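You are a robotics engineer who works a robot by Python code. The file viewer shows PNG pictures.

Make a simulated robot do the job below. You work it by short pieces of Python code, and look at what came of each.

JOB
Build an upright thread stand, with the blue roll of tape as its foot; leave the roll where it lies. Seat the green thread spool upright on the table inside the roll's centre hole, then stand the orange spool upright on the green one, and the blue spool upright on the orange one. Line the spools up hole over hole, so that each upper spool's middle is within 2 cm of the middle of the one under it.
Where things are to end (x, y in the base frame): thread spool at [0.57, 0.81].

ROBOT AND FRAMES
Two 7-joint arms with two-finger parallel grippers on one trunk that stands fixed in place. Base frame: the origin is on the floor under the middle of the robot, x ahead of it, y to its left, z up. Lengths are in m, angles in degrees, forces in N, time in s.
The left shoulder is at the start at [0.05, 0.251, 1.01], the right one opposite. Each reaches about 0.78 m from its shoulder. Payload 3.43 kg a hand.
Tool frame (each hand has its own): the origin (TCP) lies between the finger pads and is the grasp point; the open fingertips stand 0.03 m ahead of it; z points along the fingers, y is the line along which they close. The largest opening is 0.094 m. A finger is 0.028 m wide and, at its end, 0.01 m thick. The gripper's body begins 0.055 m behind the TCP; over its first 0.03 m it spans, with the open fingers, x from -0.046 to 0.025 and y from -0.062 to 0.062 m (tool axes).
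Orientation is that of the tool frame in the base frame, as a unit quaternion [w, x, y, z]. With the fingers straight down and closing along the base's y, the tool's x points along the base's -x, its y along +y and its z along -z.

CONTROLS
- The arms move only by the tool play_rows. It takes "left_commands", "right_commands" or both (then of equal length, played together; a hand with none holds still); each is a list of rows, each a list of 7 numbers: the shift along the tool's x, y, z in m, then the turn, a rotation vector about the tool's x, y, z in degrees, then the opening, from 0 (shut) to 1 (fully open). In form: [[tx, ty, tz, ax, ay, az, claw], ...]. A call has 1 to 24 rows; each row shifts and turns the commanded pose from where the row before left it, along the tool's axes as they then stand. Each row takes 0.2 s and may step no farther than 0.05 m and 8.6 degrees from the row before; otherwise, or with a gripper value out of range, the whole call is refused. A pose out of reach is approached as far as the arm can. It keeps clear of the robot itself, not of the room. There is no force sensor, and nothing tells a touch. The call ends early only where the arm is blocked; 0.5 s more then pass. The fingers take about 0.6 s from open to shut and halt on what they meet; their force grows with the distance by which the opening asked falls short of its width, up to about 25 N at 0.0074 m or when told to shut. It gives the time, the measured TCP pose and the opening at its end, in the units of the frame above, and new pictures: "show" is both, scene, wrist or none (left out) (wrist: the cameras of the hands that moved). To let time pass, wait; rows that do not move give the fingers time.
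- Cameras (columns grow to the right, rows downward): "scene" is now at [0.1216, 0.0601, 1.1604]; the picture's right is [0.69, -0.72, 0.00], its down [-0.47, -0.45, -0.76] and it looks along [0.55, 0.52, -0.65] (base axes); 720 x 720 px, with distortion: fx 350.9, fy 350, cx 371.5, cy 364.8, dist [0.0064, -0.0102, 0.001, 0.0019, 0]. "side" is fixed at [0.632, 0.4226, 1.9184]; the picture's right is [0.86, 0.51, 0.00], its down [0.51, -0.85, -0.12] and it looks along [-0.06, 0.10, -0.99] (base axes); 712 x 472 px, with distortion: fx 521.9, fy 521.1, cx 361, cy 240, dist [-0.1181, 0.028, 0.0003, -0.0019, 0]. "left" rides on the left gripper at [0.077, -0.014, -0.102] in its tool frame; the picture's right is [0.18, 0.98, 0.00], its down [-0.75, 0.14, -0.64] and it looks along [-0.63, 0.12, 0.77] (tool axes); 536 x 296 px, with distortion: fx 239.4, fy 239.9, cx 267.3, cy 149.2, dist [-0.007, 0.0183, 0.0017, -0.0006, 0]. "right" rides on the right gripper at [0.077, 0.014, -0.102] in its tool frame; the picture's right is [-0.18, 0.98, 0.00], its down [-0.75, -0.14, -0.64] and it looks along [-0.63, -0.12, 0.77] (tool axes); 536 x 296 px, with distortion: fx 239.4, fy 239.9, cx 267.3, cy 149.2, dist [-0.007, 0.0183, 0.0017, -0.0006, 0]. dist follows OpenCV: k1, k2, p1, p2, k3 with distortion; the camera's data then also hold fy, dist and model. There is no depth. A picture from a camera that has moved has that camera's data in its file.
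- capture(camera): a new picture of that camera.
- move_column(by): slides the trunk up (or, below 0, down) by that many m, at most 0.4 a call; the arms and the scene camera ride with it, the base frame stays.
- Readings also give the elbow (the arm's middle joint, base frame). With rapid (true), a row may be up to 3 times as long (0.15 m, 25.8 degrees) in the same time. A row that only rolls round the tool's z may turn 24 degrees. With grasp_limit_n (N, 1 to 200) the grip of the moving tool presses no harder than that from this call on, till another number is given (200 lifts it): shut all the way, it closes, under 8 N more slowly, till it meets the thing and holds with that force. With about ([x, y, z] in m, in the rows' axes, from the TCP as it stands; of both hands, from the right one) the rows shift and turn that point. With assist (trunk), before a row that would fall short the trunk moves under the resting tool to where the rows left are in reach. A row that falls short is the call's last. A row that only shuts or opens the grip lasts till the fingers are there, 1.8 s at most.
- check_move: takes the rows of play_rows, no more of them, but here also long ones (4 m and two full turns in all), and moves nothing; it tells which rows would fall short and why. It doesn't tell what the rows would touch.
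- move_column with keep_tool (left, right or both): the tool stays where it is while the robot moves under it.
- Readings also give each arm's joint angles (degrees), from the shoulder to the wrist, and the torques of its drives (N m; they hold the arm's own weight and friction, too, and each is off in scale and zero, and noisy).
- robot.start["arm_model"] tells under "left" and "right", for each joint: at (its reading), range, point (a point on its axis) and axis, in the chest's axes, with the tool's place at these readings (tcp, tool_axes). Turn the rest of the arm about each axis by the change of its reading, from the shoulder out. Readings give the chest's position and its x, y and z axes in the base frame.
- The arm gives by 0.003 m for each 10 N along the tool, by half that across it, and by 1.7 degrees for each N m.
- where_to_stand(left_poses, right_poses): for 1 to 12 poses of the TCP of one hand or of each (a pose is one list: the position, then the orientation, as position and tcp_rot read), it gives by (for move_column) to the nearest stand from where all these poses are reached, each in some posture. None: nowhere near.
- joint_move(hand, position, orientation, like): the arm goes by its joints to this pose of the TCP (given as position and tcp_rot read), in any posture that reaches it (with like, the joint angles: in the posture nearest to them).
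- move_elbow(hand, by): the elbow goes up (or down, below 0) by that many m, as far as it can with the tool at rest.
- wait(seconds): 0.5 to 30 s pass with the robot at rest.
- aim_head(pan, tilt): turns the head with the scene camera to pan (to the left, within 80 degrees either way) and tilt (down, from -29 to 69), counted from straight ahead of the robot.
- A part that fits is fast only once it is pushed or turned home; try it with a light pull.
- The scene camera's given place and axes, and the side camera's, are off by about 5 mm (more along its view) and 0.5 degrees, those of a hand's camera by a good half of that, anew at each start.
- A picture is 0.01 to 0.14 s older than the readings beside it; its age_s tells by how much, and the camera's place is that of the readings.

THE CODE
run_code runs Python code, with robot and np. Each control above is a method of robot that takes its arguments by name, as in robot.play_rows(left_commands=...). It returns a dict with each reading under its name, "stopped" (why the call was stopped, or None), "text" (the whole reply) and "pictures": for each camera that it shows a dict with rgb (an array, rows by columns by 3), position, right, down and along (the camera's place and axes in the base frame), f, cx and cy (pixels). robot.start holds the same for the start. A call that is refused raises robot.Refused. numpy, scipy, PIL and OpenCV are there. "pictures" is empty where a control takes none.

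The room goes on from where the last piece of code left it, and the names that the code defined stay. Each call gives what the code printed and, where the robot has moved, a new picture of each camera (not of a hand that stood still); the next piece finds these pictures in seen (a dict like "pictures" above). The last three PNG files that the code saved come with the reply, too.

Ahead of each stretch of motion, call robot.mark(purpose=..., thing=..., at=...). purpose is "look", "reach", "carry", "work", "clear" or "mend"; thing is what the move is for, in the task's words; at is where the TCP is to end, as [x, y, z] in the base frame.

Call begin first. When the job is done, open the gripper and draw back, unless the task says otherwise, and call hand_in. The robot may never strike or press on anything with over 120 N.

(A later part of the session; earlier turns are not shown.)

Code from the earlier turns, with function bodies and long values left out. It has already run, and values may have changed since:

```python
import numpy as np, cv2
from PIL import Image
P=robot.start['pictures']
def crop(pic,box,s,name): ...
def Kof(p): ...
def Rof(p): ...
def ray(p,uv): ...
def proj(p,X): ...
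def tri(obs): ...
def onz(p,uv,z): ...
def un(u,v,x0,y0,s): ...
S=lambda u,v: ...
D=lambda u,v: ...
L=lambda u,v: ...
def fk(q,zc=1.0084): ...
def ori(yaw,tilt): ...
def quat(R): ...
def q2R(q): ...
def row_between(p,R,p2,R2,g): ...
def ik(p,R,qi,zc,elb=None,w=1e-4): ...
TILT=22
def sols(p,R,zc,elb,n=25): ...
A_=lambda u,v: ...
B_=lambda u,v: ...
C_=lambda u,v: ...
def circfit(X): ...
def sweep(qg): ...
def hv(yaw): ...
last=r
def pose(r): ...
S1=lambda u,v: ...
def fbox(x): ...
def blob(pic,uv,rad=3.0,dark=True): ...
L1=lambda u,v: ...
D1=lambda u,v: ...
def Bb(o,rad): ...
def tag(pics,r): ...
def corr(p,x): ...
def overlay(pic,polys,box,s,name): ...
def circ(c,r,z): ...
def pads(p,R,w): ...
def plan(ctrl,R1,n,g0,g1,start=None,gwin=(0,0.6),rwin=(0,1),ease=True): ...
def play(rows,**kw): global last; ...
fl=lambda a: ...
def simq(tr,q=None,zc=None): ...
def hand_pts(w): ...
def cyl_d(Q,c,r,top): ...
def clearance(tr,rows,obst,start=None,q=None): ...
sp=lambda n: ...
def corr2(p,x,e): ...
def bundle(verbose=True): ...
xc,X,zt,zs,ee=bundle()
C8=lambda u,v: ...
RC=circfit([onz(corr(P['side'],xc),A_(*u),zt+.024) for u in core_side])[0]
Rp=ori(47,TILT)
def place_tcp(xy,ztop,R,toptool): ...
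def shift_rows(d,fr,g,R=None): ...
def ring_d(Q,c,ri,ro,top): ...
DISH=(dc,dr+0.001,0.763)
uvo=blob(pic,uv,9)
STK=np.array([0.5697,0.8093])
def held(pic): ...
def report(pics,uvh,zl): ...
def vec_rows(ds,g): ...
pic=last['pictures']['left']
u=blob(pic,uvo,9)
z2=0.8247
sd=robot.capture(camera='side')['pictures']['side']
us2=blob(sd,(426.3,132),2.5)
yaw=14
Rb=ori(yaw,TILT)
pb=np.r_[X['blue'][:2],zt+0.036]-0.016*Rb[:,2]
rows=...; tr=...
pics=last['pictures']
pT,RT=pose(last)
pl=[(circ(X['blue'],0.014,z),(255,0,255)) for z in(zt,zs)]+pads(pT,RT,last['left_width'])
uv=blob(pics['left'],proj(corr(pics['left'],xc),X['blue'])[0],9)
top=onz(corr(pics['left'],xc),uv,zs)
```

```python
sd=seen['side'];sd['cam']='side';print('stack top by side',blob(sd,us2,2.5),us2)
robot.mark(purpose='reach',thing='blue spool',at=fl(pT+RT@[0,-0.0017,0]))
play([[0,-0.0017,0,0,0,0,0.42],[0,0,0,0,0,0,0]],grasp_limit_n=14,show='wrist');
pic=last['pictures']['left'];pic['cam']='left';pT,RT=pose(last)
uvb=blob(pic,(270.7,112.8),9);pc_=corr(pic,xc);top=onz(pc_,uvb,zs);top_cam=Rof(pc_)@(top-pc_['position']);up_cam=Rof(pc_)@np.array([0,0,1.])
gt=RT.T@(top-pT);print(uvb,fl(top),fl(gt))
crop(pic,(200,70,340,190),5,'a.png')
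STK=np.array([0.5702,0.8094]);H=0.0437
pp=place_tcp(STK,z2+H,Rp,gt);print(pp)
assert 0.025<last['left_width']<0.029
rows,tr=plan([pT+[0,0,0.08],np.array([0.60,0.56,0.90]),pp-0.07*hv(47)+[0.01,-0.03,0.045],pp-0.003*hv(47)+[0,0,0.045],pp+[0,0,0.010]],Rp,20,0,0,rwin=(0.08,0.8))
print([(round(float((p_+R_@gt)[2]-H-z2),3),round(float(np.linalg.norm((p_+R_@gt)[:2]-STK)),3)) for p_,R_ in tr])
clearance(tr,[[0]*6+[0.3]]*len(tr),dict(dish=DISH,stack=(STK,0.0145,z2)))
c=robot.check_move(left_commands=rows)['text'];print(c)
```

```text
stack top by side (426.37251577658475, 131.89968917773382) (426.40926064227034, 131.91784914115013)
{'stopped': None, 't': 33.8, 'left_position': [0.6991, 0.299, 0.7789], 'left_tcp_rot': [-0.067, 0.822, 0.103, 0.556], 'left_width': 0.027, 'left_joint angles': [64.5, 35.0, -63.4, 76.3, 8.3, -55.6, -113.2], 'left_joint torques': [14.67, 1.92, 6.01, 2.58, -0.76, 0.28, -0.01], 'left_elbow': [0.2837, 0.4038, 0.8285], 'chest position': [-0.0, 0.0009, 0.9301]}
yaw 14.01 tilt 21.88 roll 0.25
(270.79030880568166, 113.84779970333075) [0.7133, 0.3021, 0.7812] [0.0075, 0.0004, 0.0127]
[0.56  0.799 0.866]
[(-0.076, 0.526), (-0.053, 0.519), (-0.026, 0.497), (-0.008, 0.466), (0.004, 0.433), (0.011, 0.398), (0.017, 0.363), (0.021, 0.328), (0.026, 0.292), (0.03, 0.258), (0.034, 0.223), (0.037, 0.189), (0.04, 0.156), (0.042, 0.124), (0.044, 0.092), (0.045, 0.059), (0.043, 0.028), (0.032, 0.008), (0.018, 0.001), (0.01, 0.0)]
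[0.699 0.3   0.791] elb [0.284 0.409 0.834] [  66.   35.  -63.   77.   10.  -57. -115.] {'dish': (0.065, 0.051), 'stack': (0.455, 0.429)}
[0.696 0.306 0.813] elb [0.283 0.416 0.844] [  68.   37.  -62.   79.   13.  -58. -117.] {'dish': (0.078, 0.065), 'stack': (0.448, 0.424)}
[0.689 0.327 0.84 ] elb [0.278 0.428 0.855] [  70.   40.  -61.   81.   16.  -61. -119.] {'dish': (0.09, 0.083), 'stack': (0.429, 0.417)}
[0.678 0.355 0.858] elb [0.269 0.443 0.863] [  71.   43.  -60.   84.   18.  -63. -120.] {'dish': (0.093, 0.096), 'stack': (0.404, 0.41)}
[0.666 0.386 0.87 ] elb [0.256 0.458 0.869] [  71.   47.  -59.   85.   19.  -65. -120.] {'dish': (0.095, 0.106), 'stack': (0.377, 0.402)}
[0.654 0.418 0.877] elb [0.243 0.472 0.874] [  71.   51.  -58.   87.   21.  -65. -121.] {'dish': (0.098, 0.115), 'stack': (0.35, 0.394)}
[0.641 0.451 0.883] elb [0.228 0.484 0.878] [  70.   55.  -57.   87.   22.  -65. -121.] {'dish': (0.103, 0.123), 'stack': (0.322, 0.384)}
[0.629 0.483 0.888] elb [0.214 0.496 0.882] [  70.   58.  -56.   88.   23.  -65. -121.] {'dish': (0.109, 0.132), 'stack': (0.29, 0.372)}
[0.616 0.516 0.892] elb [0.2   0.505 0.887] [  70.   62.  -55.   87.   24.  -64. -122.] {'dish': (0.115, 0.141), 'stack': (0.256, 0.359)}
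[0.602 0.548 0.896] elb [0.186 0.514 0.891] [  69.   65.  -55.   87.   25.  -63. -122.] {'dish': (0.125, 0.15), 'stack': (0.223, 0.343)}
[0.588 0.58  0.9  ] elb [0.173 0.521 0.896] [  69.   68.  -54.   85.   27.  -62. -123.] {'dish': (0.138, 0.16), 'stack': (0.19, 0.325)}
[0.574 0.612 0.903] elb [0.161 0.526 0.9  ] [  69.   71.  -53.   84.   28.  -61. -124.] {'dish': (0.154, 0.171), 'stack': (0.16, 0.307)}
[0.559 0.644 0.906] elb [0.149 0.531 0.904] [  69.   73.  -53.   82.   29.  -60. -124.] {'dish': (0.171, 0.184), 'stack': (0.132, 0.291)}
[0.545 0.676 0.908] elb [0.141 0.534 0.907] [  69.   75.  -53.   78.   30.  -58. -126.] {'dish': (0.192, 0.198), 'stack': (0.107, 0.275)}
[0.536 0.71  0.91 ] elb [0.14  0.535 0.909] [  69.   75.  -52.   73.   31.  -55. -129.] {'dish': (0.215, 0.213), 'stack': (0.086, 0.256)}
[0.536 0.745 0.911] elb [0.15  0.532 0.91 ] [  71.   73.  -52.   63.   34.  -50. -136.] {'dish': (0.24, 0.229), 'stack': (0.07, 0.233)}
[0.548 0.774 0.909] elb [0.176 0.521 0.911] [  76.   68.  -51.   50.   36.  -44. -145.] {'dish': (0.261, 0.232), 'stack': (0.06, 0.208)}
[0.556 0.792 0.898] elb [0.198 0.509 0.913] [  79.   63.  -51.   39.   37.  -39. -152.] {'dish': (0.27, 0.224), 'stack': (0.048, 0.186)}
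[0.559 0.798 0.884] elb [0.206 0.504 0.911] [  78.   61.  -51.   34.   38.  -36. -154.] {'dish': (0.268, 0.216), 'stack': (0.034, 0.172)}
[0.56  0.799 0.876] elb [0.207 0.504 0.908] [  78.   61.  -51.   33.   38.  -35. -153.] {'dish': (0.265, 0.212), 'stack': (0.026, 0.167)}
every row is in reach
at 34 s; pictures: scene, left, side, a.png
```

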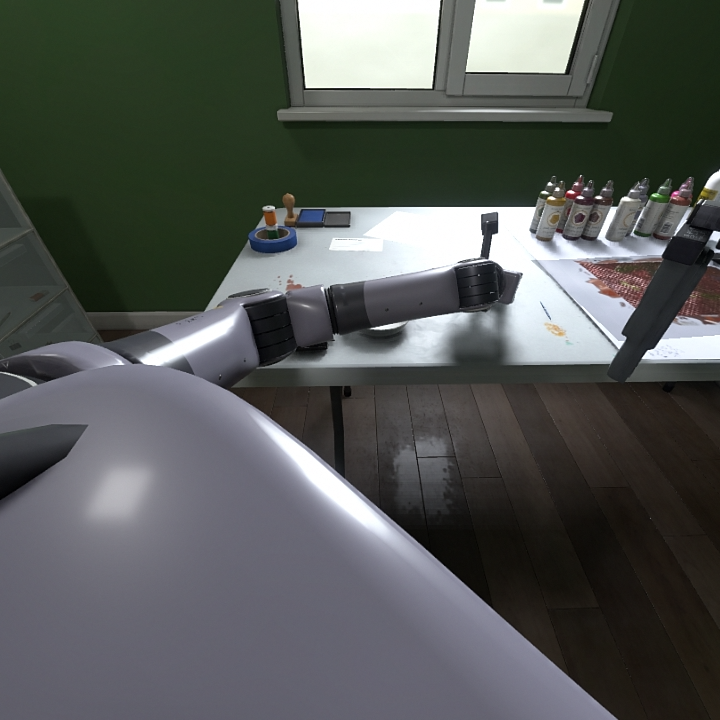

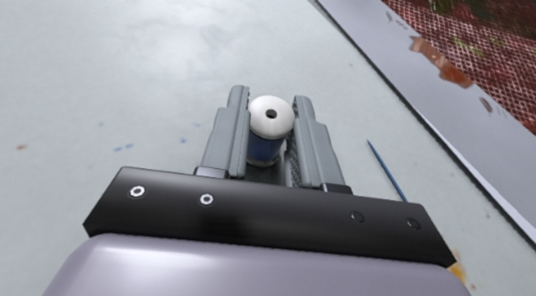

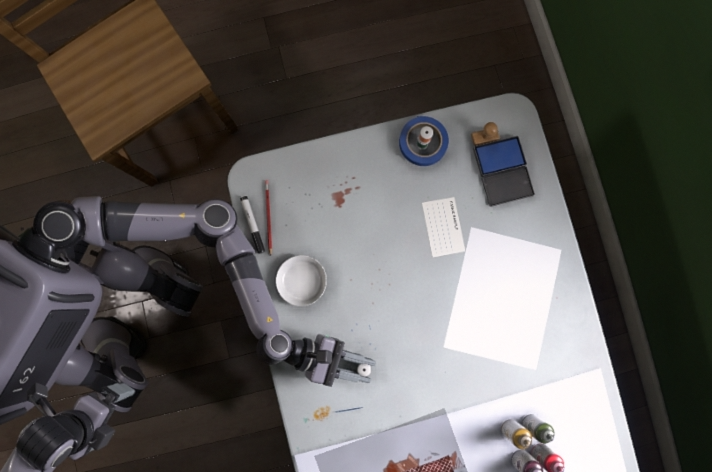

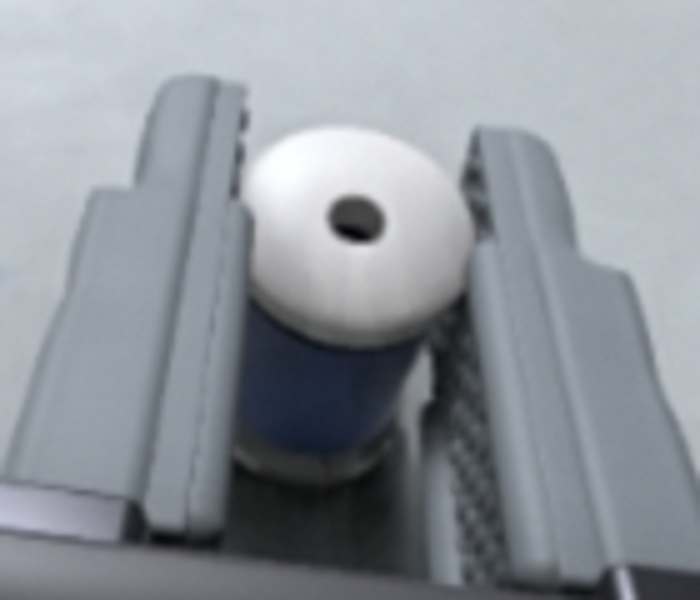

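```python
robot.mark(purpose='carry',thing='blue spool',at=fl(pp))
play(rows,show='both');print(pp+[0,0,0.01])
pics=last['pictures'];tag(pics,last)
tp,ax,sd,u=report(pics,uvb,z2)
```

```text
{'stopped': None, 't': 38.4, 'left_position': [0.5603, 0.7994, 0.8775], 'left_tcp_rot': [-0.224, 0.761, 0.331, 0.512], 'left_width': 0.027, 'left_joint angles': [77.7, 59.9, -49.0, 31.7, 37.2, -35.0, -155.1], 'left_joint torques': [11.64, 2.73, 3.21, 3.1, -0.2, 0.93, -0.05], 'left_elbow': [0.2114, 0.5036, 0.9097], 'chest position': [-0.0, 0.0009, 0.9301]}
yaw 47.14 tilt 22.09 roll -0.11
[0.56  0.799 0.876]
slip [-0.1   -0.114] top by cam [0.5729, 0.8097, 0.8801] by tcp [0.5705, 0.8098, 0.8797] axis [0.0076, 0.0016, 1.0]
by side (430.1175236096537, 123.51206715634835) [0.5717, 0.8095, 0.8801]
at 38 s; pictures: scene, left, side, a.png, b.png, c.png
```

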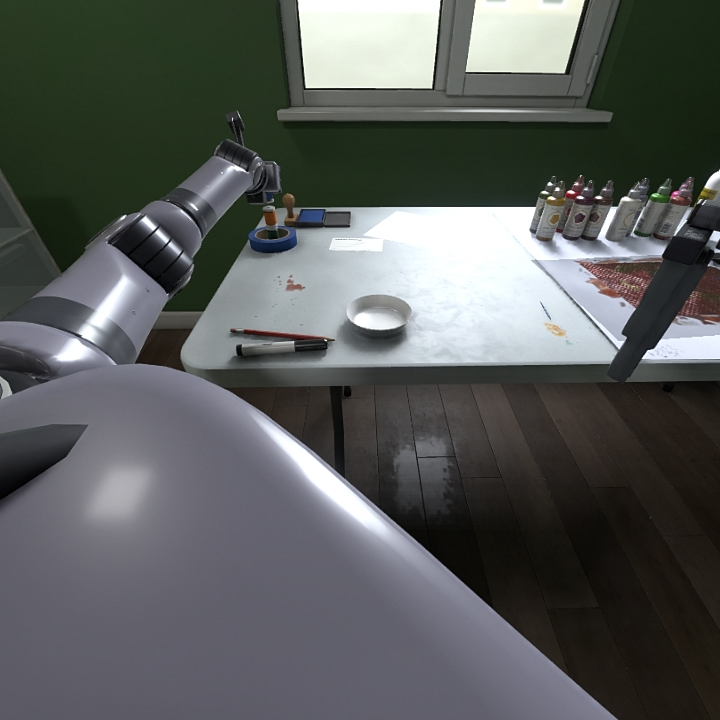

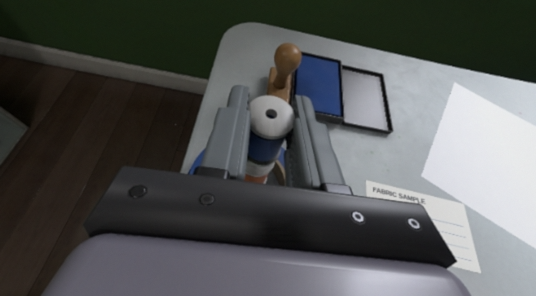

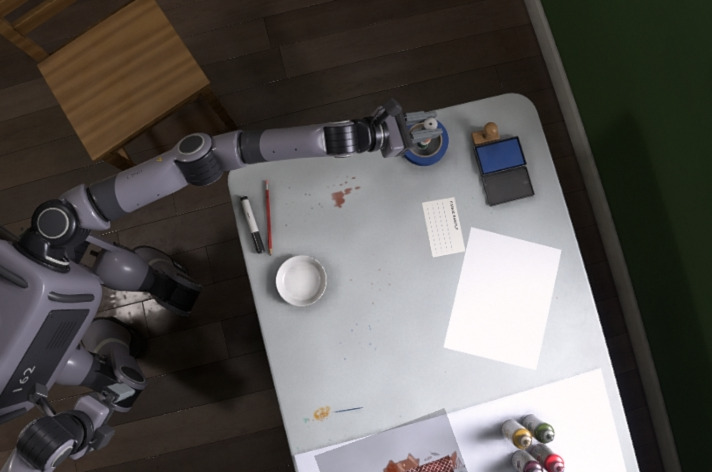

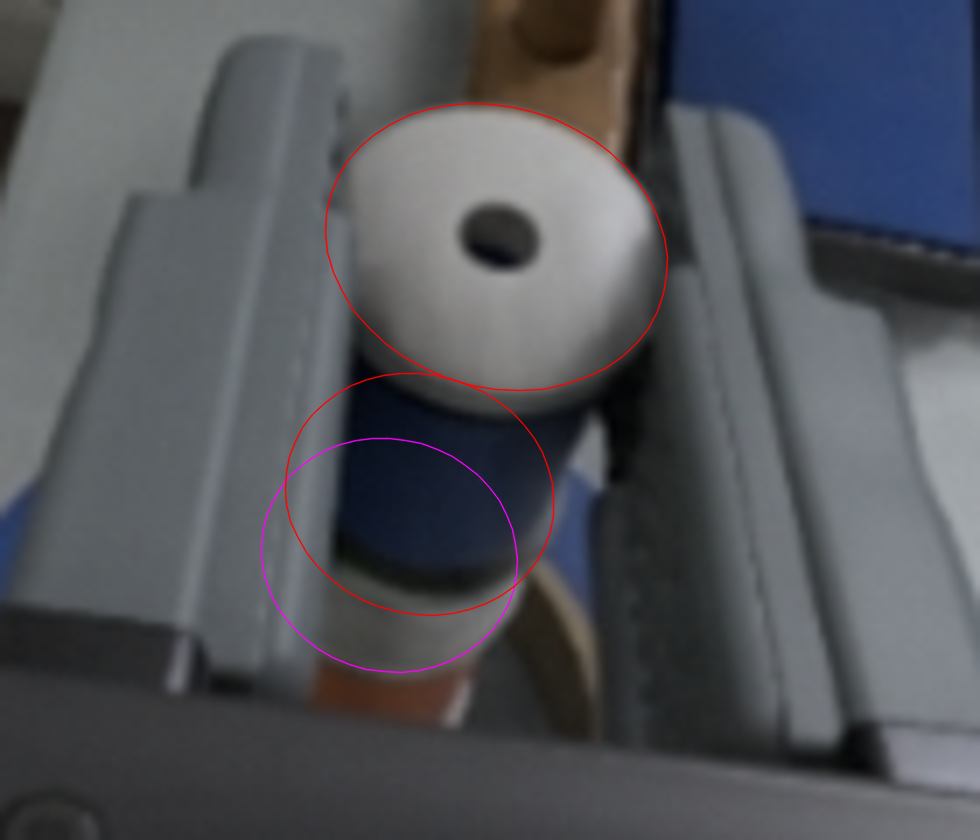

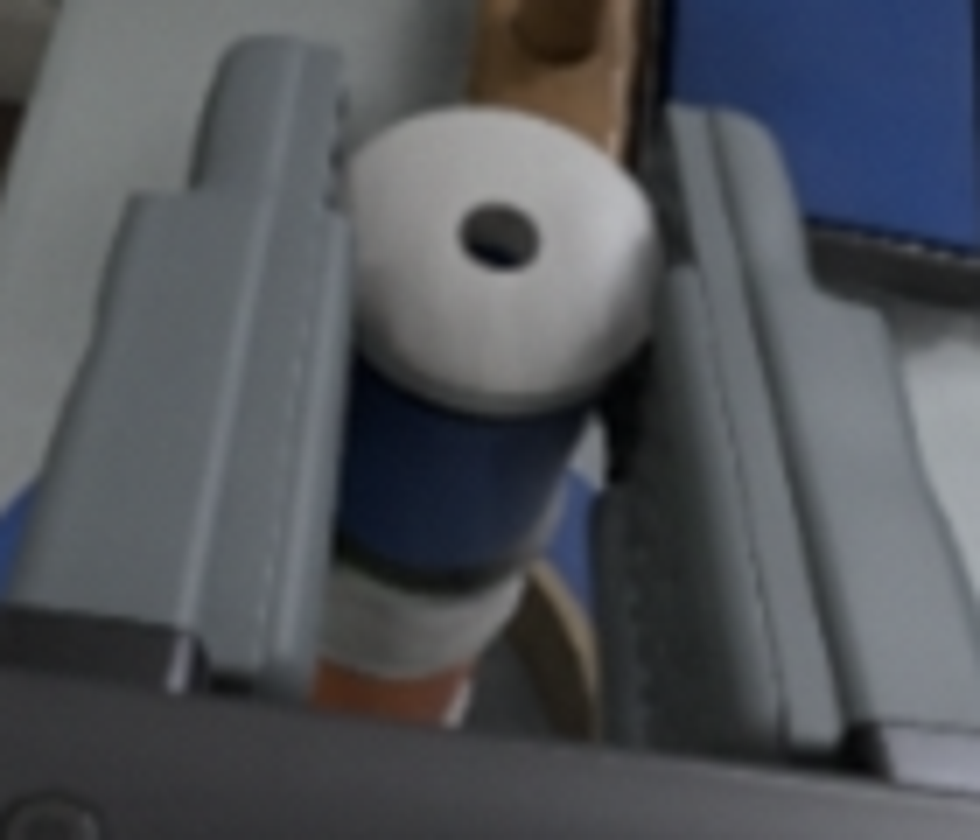

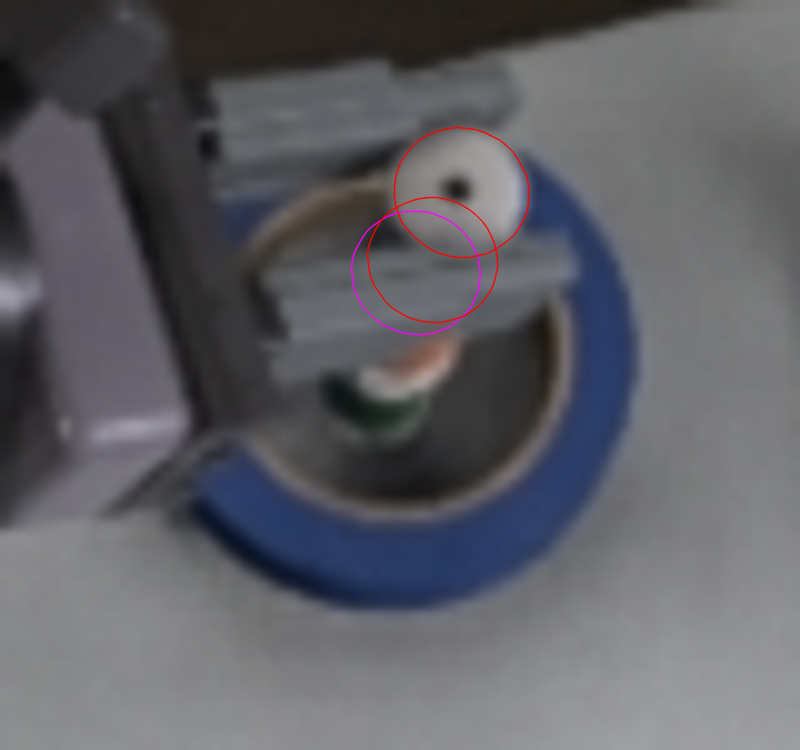

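```python
robot.mark(purpose='carry',thing='blue spool',at=fl(pp))
play(vec_rows([[-0.001,-0.0002,-0.004],[0,0,-0.004],[0,0,-0.0026],[0,0,-0.0016]],0),show='both');
pics=last['pictures'];tag(pics,last)
tp,ax,sd,u=report(pics,uvb,z2)
```

```text
{'stopped': None, 't': 39.4, 'left_position': [0.5594, 0.7983, 0.8665], 'left_tcp_rot': [-0.224, 0.761, 0.331, 0.511], 'left_width': 0.027, 'left_joint angles': [75.4, 60.5, -49.0, 33.1, 36.7, -34.3, -152.8], 'left_joint torques': [10.89, 3.62, 3.43, 3.52, -0.33, 0.94, 0.0], 'left_elbow': [0.2075, 0.499, 0.9027], 'chest position': [-0.0, 0.0009, 0.9301]}
yaw 47.18 tilt 22.17 roll -0.15
slip [-0.079 -0.109] top by cam [0.5713, 0.8101, 0.868] by tcp [0.5696, 0.8087, 0.8687] axis [0.009, 0.001, 1.0]
by side (428.958452350039, 125.68683458841859) [0.5712, 0.8087, 0.868]
at 39 s; pictures: scene, left, side, a.png, b.png, c.png
```

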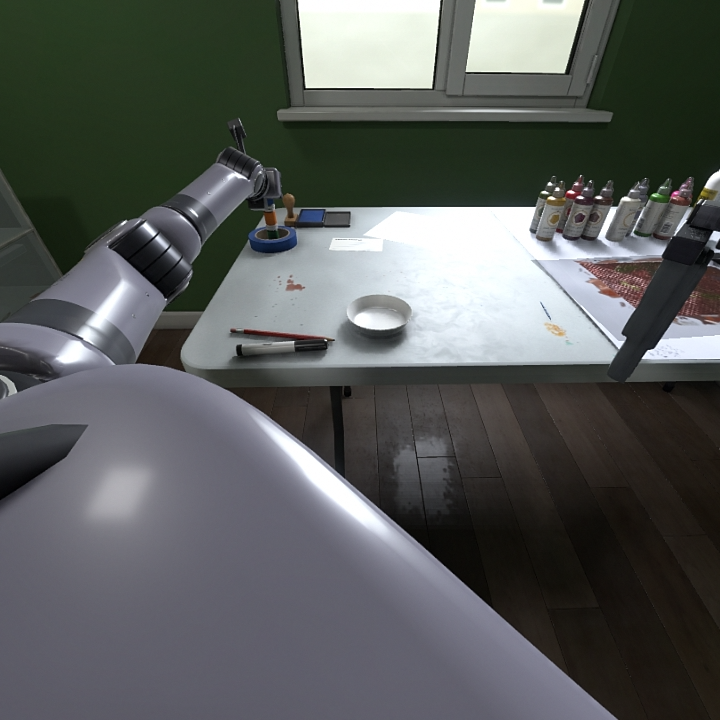

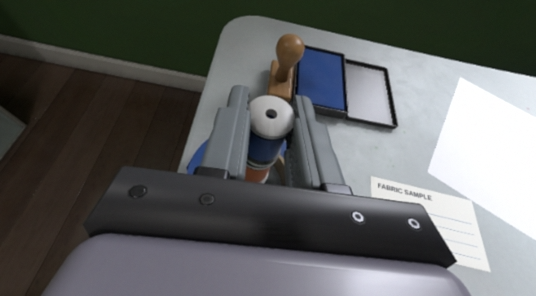

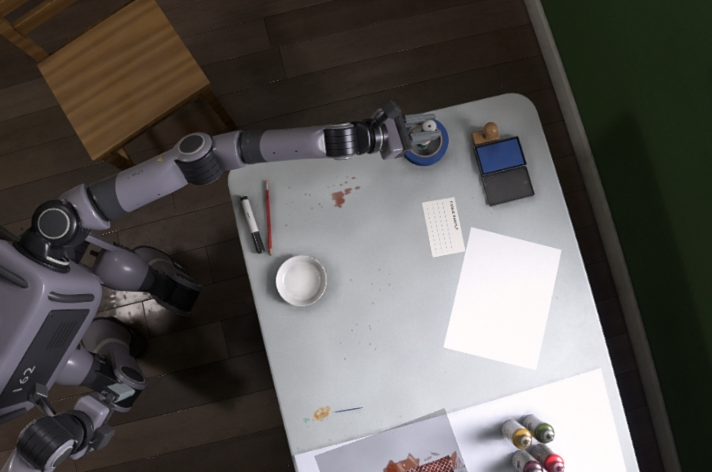

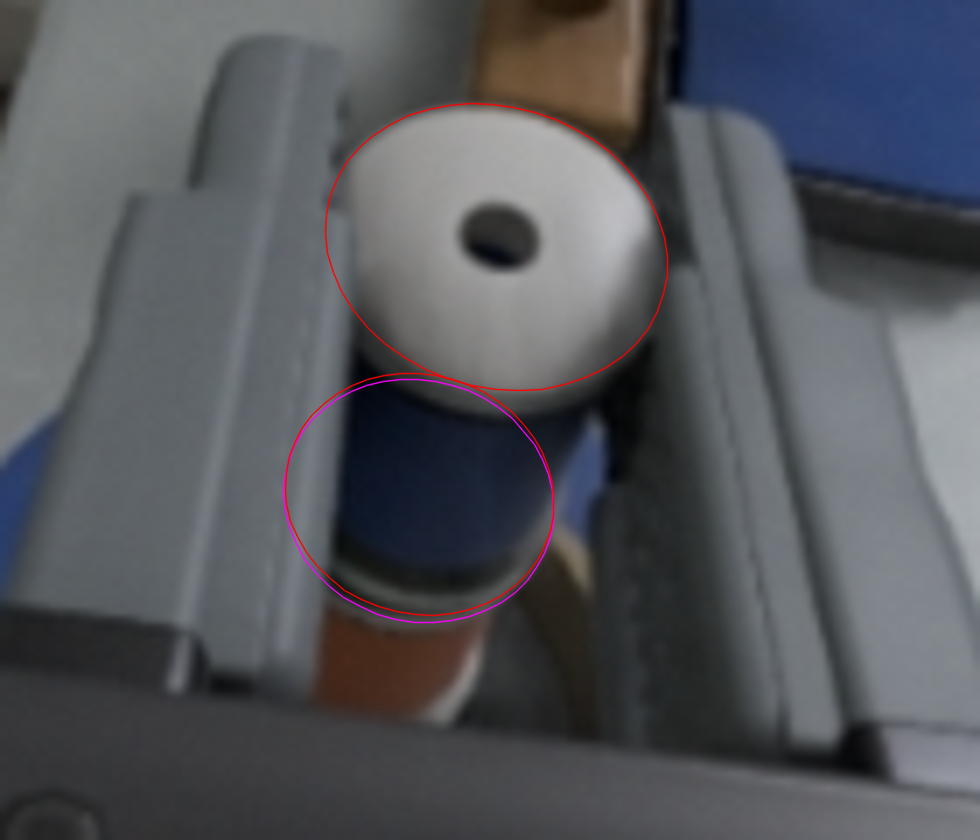

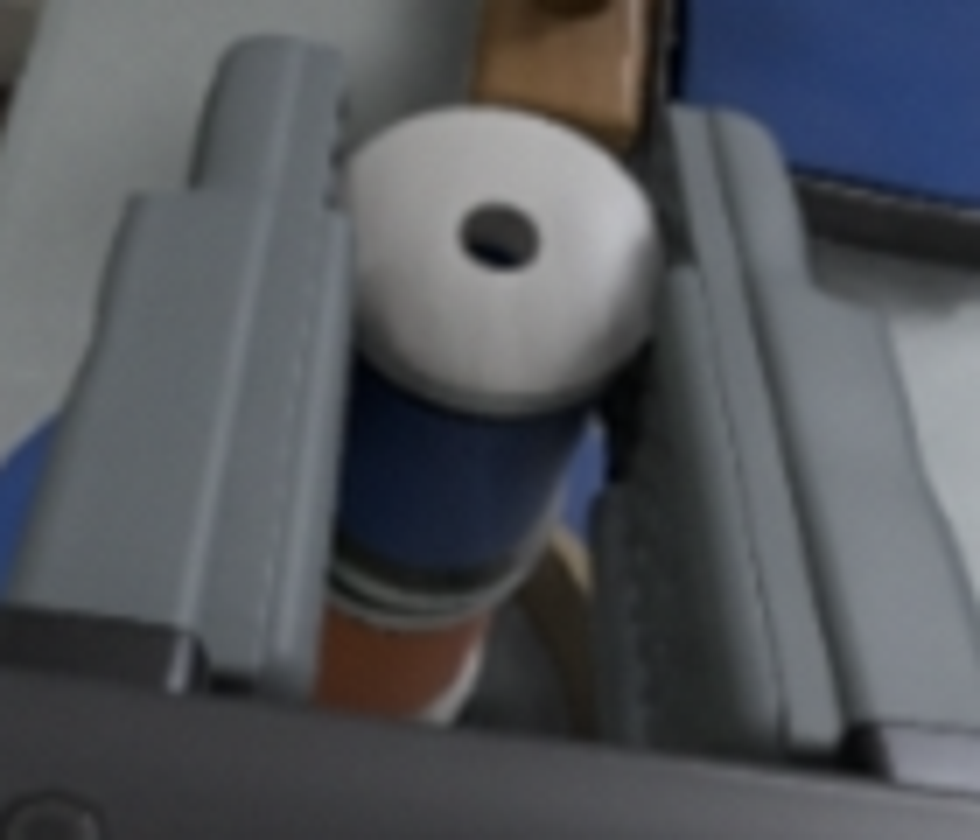

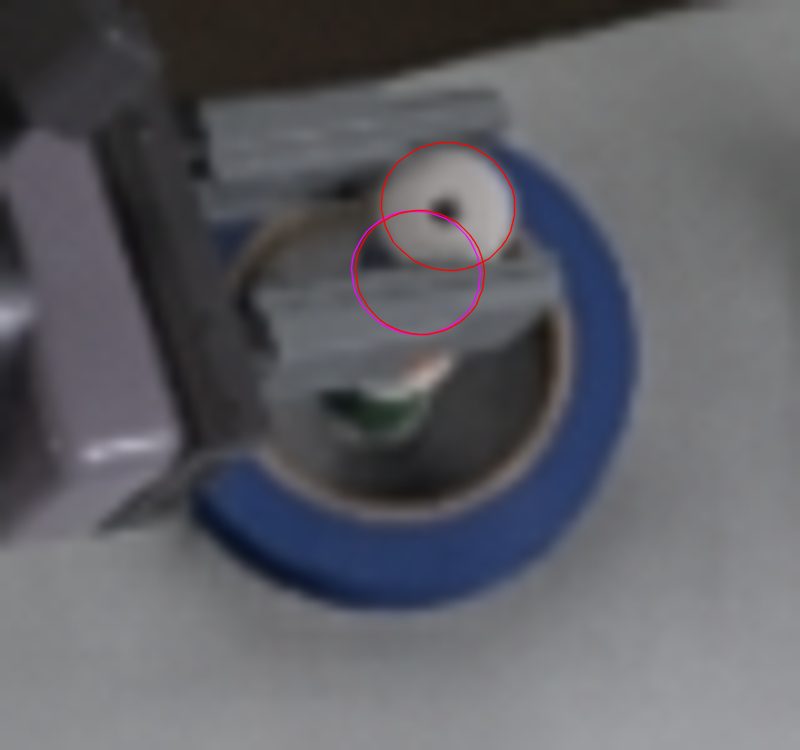

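```python
play(vec_rows([[0,0,-0.001]],0));
robot.mark(purpose='clear',thing='blue spool',at=fl(pose(last)[0]))
play([[0,0,0,0,0,0,0.6]],show='both');
pics=last['pictures'];tag(pics,last)
z3=0.868
u=blob(pics['left'],uvb,9);print(u,uvb,fl(onz(corr(pics['left'],xc),u,z3)))
crop(pics['left'],(200,80,340,200),7,'a.png');crop(pics['scene'],(230,160,330,270),9,'b.png')
```

```text
{'stopped': None, 't': 39.7, 'left_position': [0.5596, 0.7981, 0.8666], 'left_tcp_rot': [-0.226, 0.76, 0.333, 0.511], 'left_width': 0.027, 'left_joint angles': [75.4, 60.5, -49.0, 33.1, 36.8, -34.3, -152.8], 'left_joint torques': [10.7, 3.9, 3.44, 3.0, -0.18, 0.98, 0.02], 'left_elbow': [0.2075, 0.499, 0.9027], 'chest position': [-0.0, 0.0009, 0.9301]}
yaw 47.52 tilt 22.09 roll -0.18
{'stopped': None, 't': 40.5, 'left_position': [0.5607, 0.799, 0.8648], 'left_tcp_rot': [-0.225, 0.76, 0.332, 0.512], 'left_width': 0.0559, 'left_joint angles': [75.2, 60.4, -49.0, 33.1, 36.7, -34.1, -152.7], 'left_joint torques': [11.28, 3.56, 3.16, 3.16, -0.25, 0.84, 0.02], 'left_elbow': [0.2081, 0.5049, 0.8994], 'chest position': [-0.0, 0.0009, 0.9301]}
yaw 47.32 tilt 22.01 roll -0.12
(270.65843451304573, 114.41042366313614) (270.79030880568166, 113.84779970333075) [0.5708, 0.8079, 0.868]
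at 41 s; pictures: scene, left, side, a.png, b.png
```

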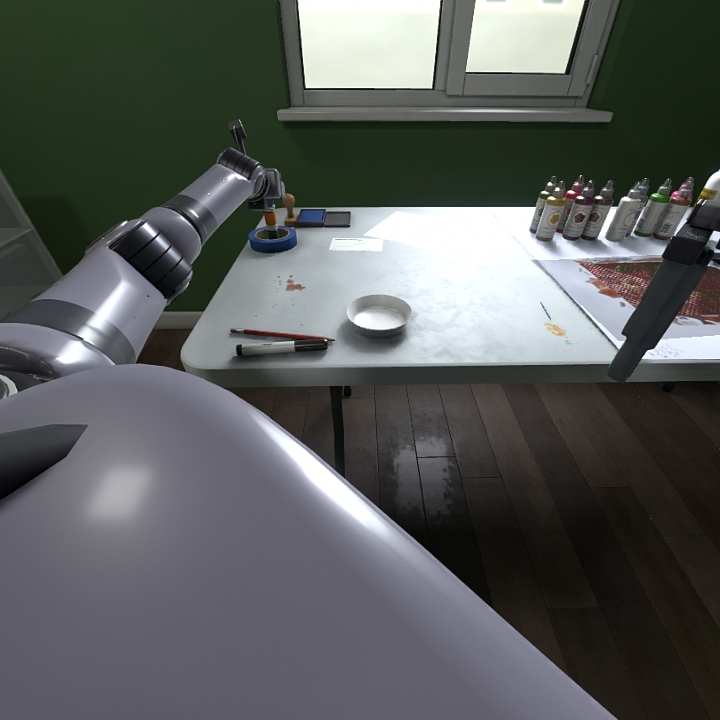

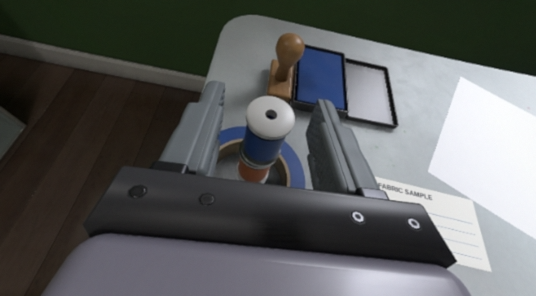

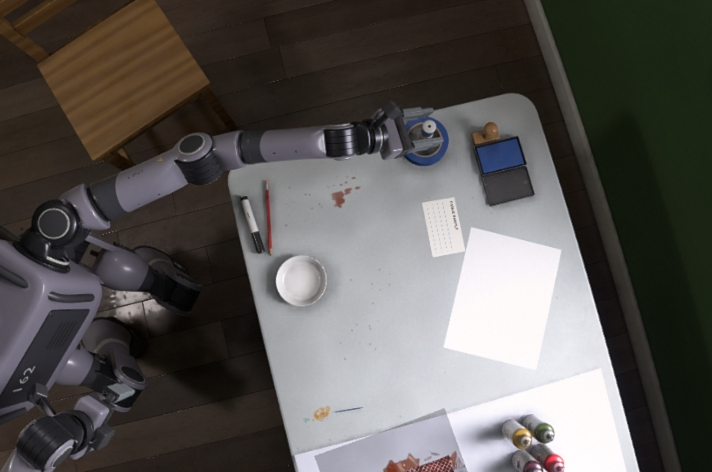

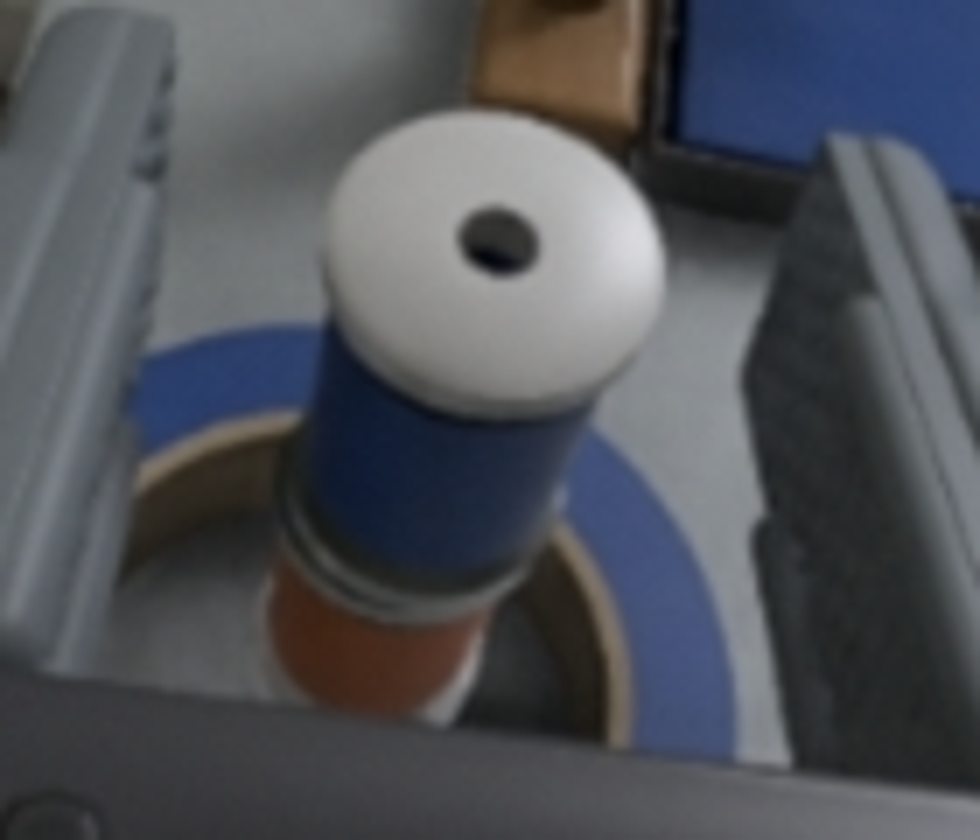

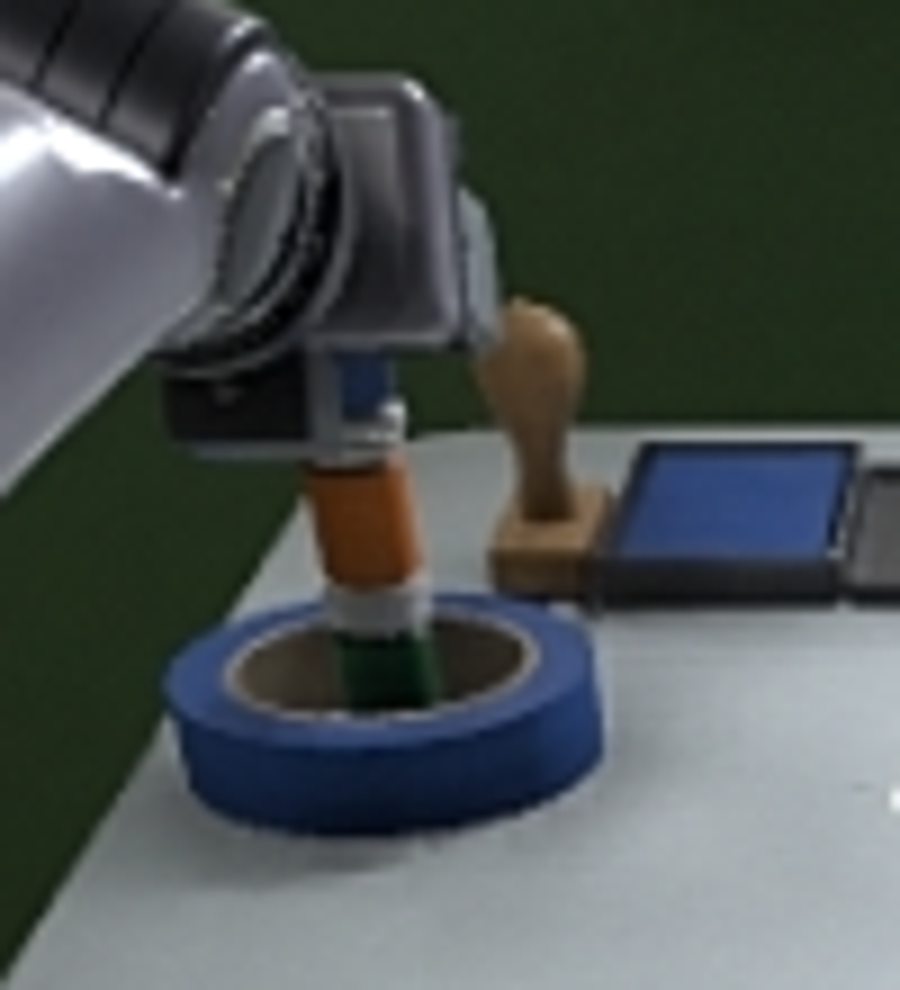

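```python
pT,RT=pose(last)
pe=pT-0.15*hv(47)+[0,0,0.09]
rows,tr=plan([pe],RT,8,0.6,1.0,gwin=(0,0.6))
print(robot.check_move(left_commands=rows)['text'])
robot.mark(purpose='clear',thing='thread stand',at=fl(pe))
play(rows,show='both');
pics=last['pictures'];tag(pics,last)
sd=robot.capture(camera='side')['pictures']['side'];sd['cam']='side'
u1=blob(sd,(429,126),2.5);u2=blob(pics['left'],proj(corr(pics['left'],xc),[0.5705,0.809,0.868])[0],5)
print('blue top',tri([(corr(sd,xc),u1),(corr(pics['left'],xc),u2)]),fl(onz(corr(sd,xc),u1,0.8675)))
rt=[blob(sd,u1,2.5)]
pl=[(circ([0.5703,0.8092],0.014,z),(255,0,255)) for z in(zt,zs,z2,0.8675)]+[(circ(RC,0.0555,zt+.024),(255,255,0))]
overlay(pics['left'],pl,(190,10,340,160),7,'a.png')
crop(pics['scene'],(230,160,330,270),9,'b.png')
a=P['side']['rgb'][80:420,215:575].astype(float);b=sd['rgb'][80:420,215:575].astype(float)
Image.fromarray(np.hstack([a,b,np.clip(np.abs(a-b)*3,0,255)]).astype(np.uint8)).resize((1620,510)).save('c.png')
```

```text
every row is in reach
{'stopped': None, 't': 42.6, 'left_position': [0.4564, 0.6881, 0.9556], 'left_tcp_rot': [-0.226, 0.76, 0.328, 0.514], 'left_width': 0.0937, 'left_joint angles': [63.5, 91.6, -46.3, 93.1, 38.9, -61.9, -125.4], 'left_joint torques': [6.54, 6.64, 6.82, 0.71, -0.68, 0.45, 0.06], 'left_elbow': [0.0624, 0.5486, 0.9373], 'chest position': [-0.0, 0.0009, 0.9301]}
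yaw 47.08 tilt 21.70 roll -0.36
blue top (array([0.571, 0.809, 0.867]), [0.00030430054663175735, 0.0003043005466317553]) [0.5714, 0.8086, 0.8675]
at 43 s; pictures: scene, left, side, a.png, b.png, c.png
```

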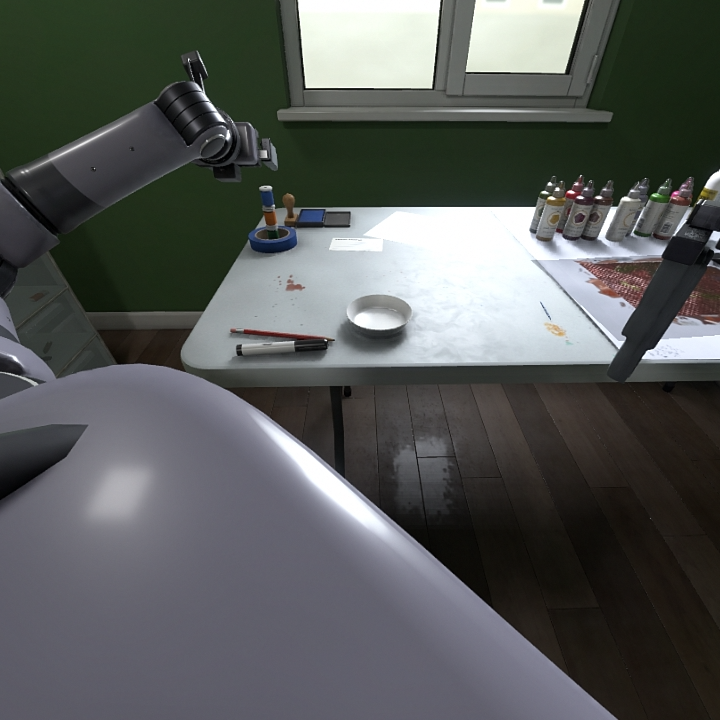

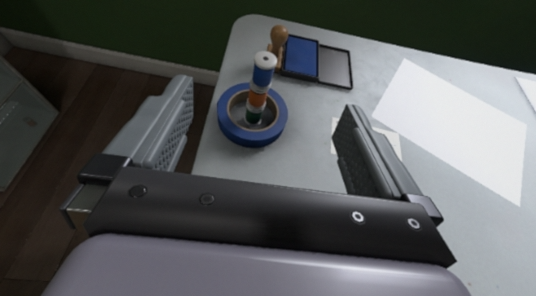

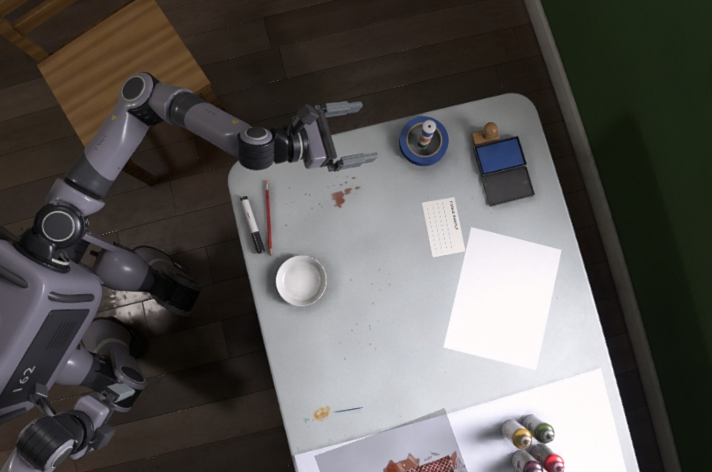

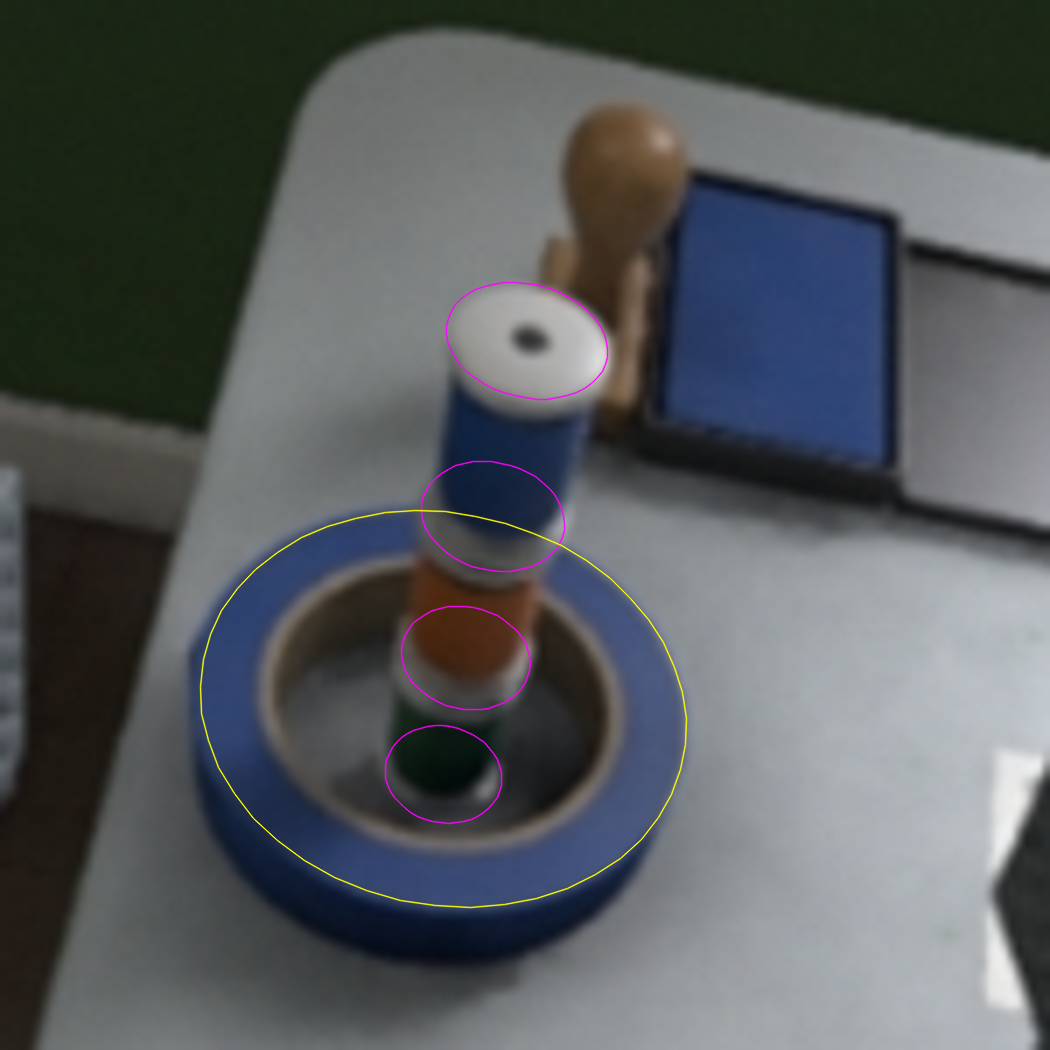

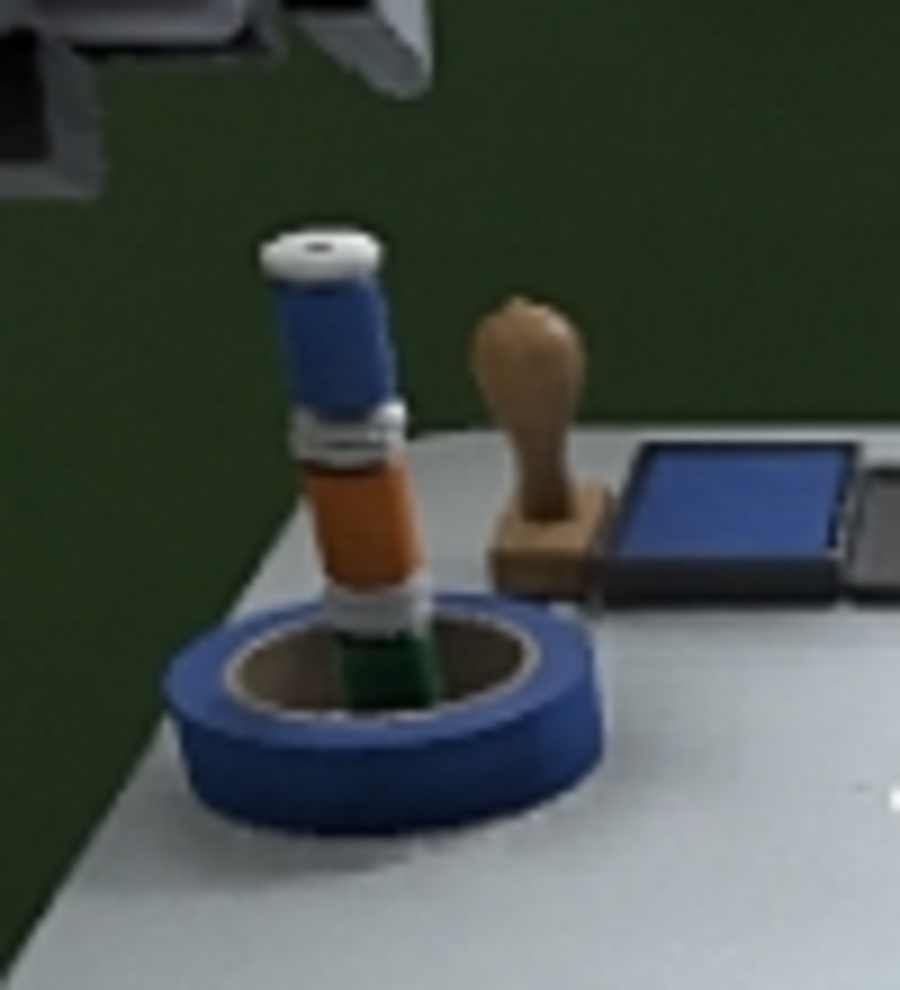

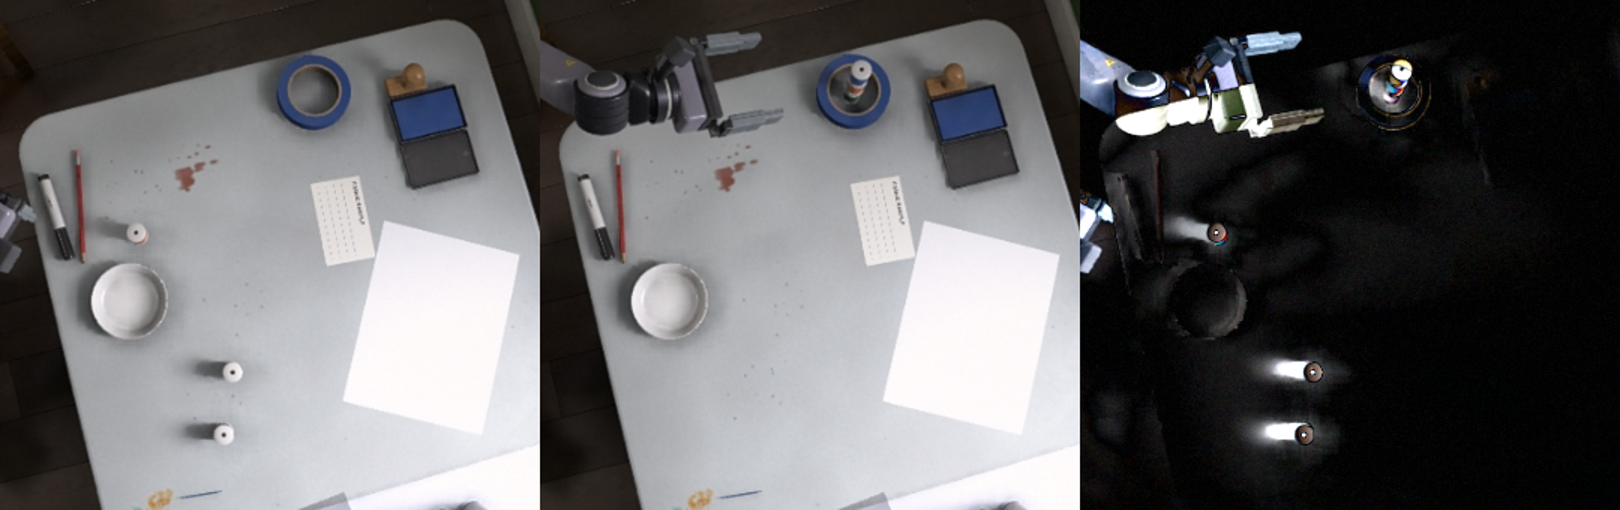

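Request:
hand_in()

```text
Handed in.
```

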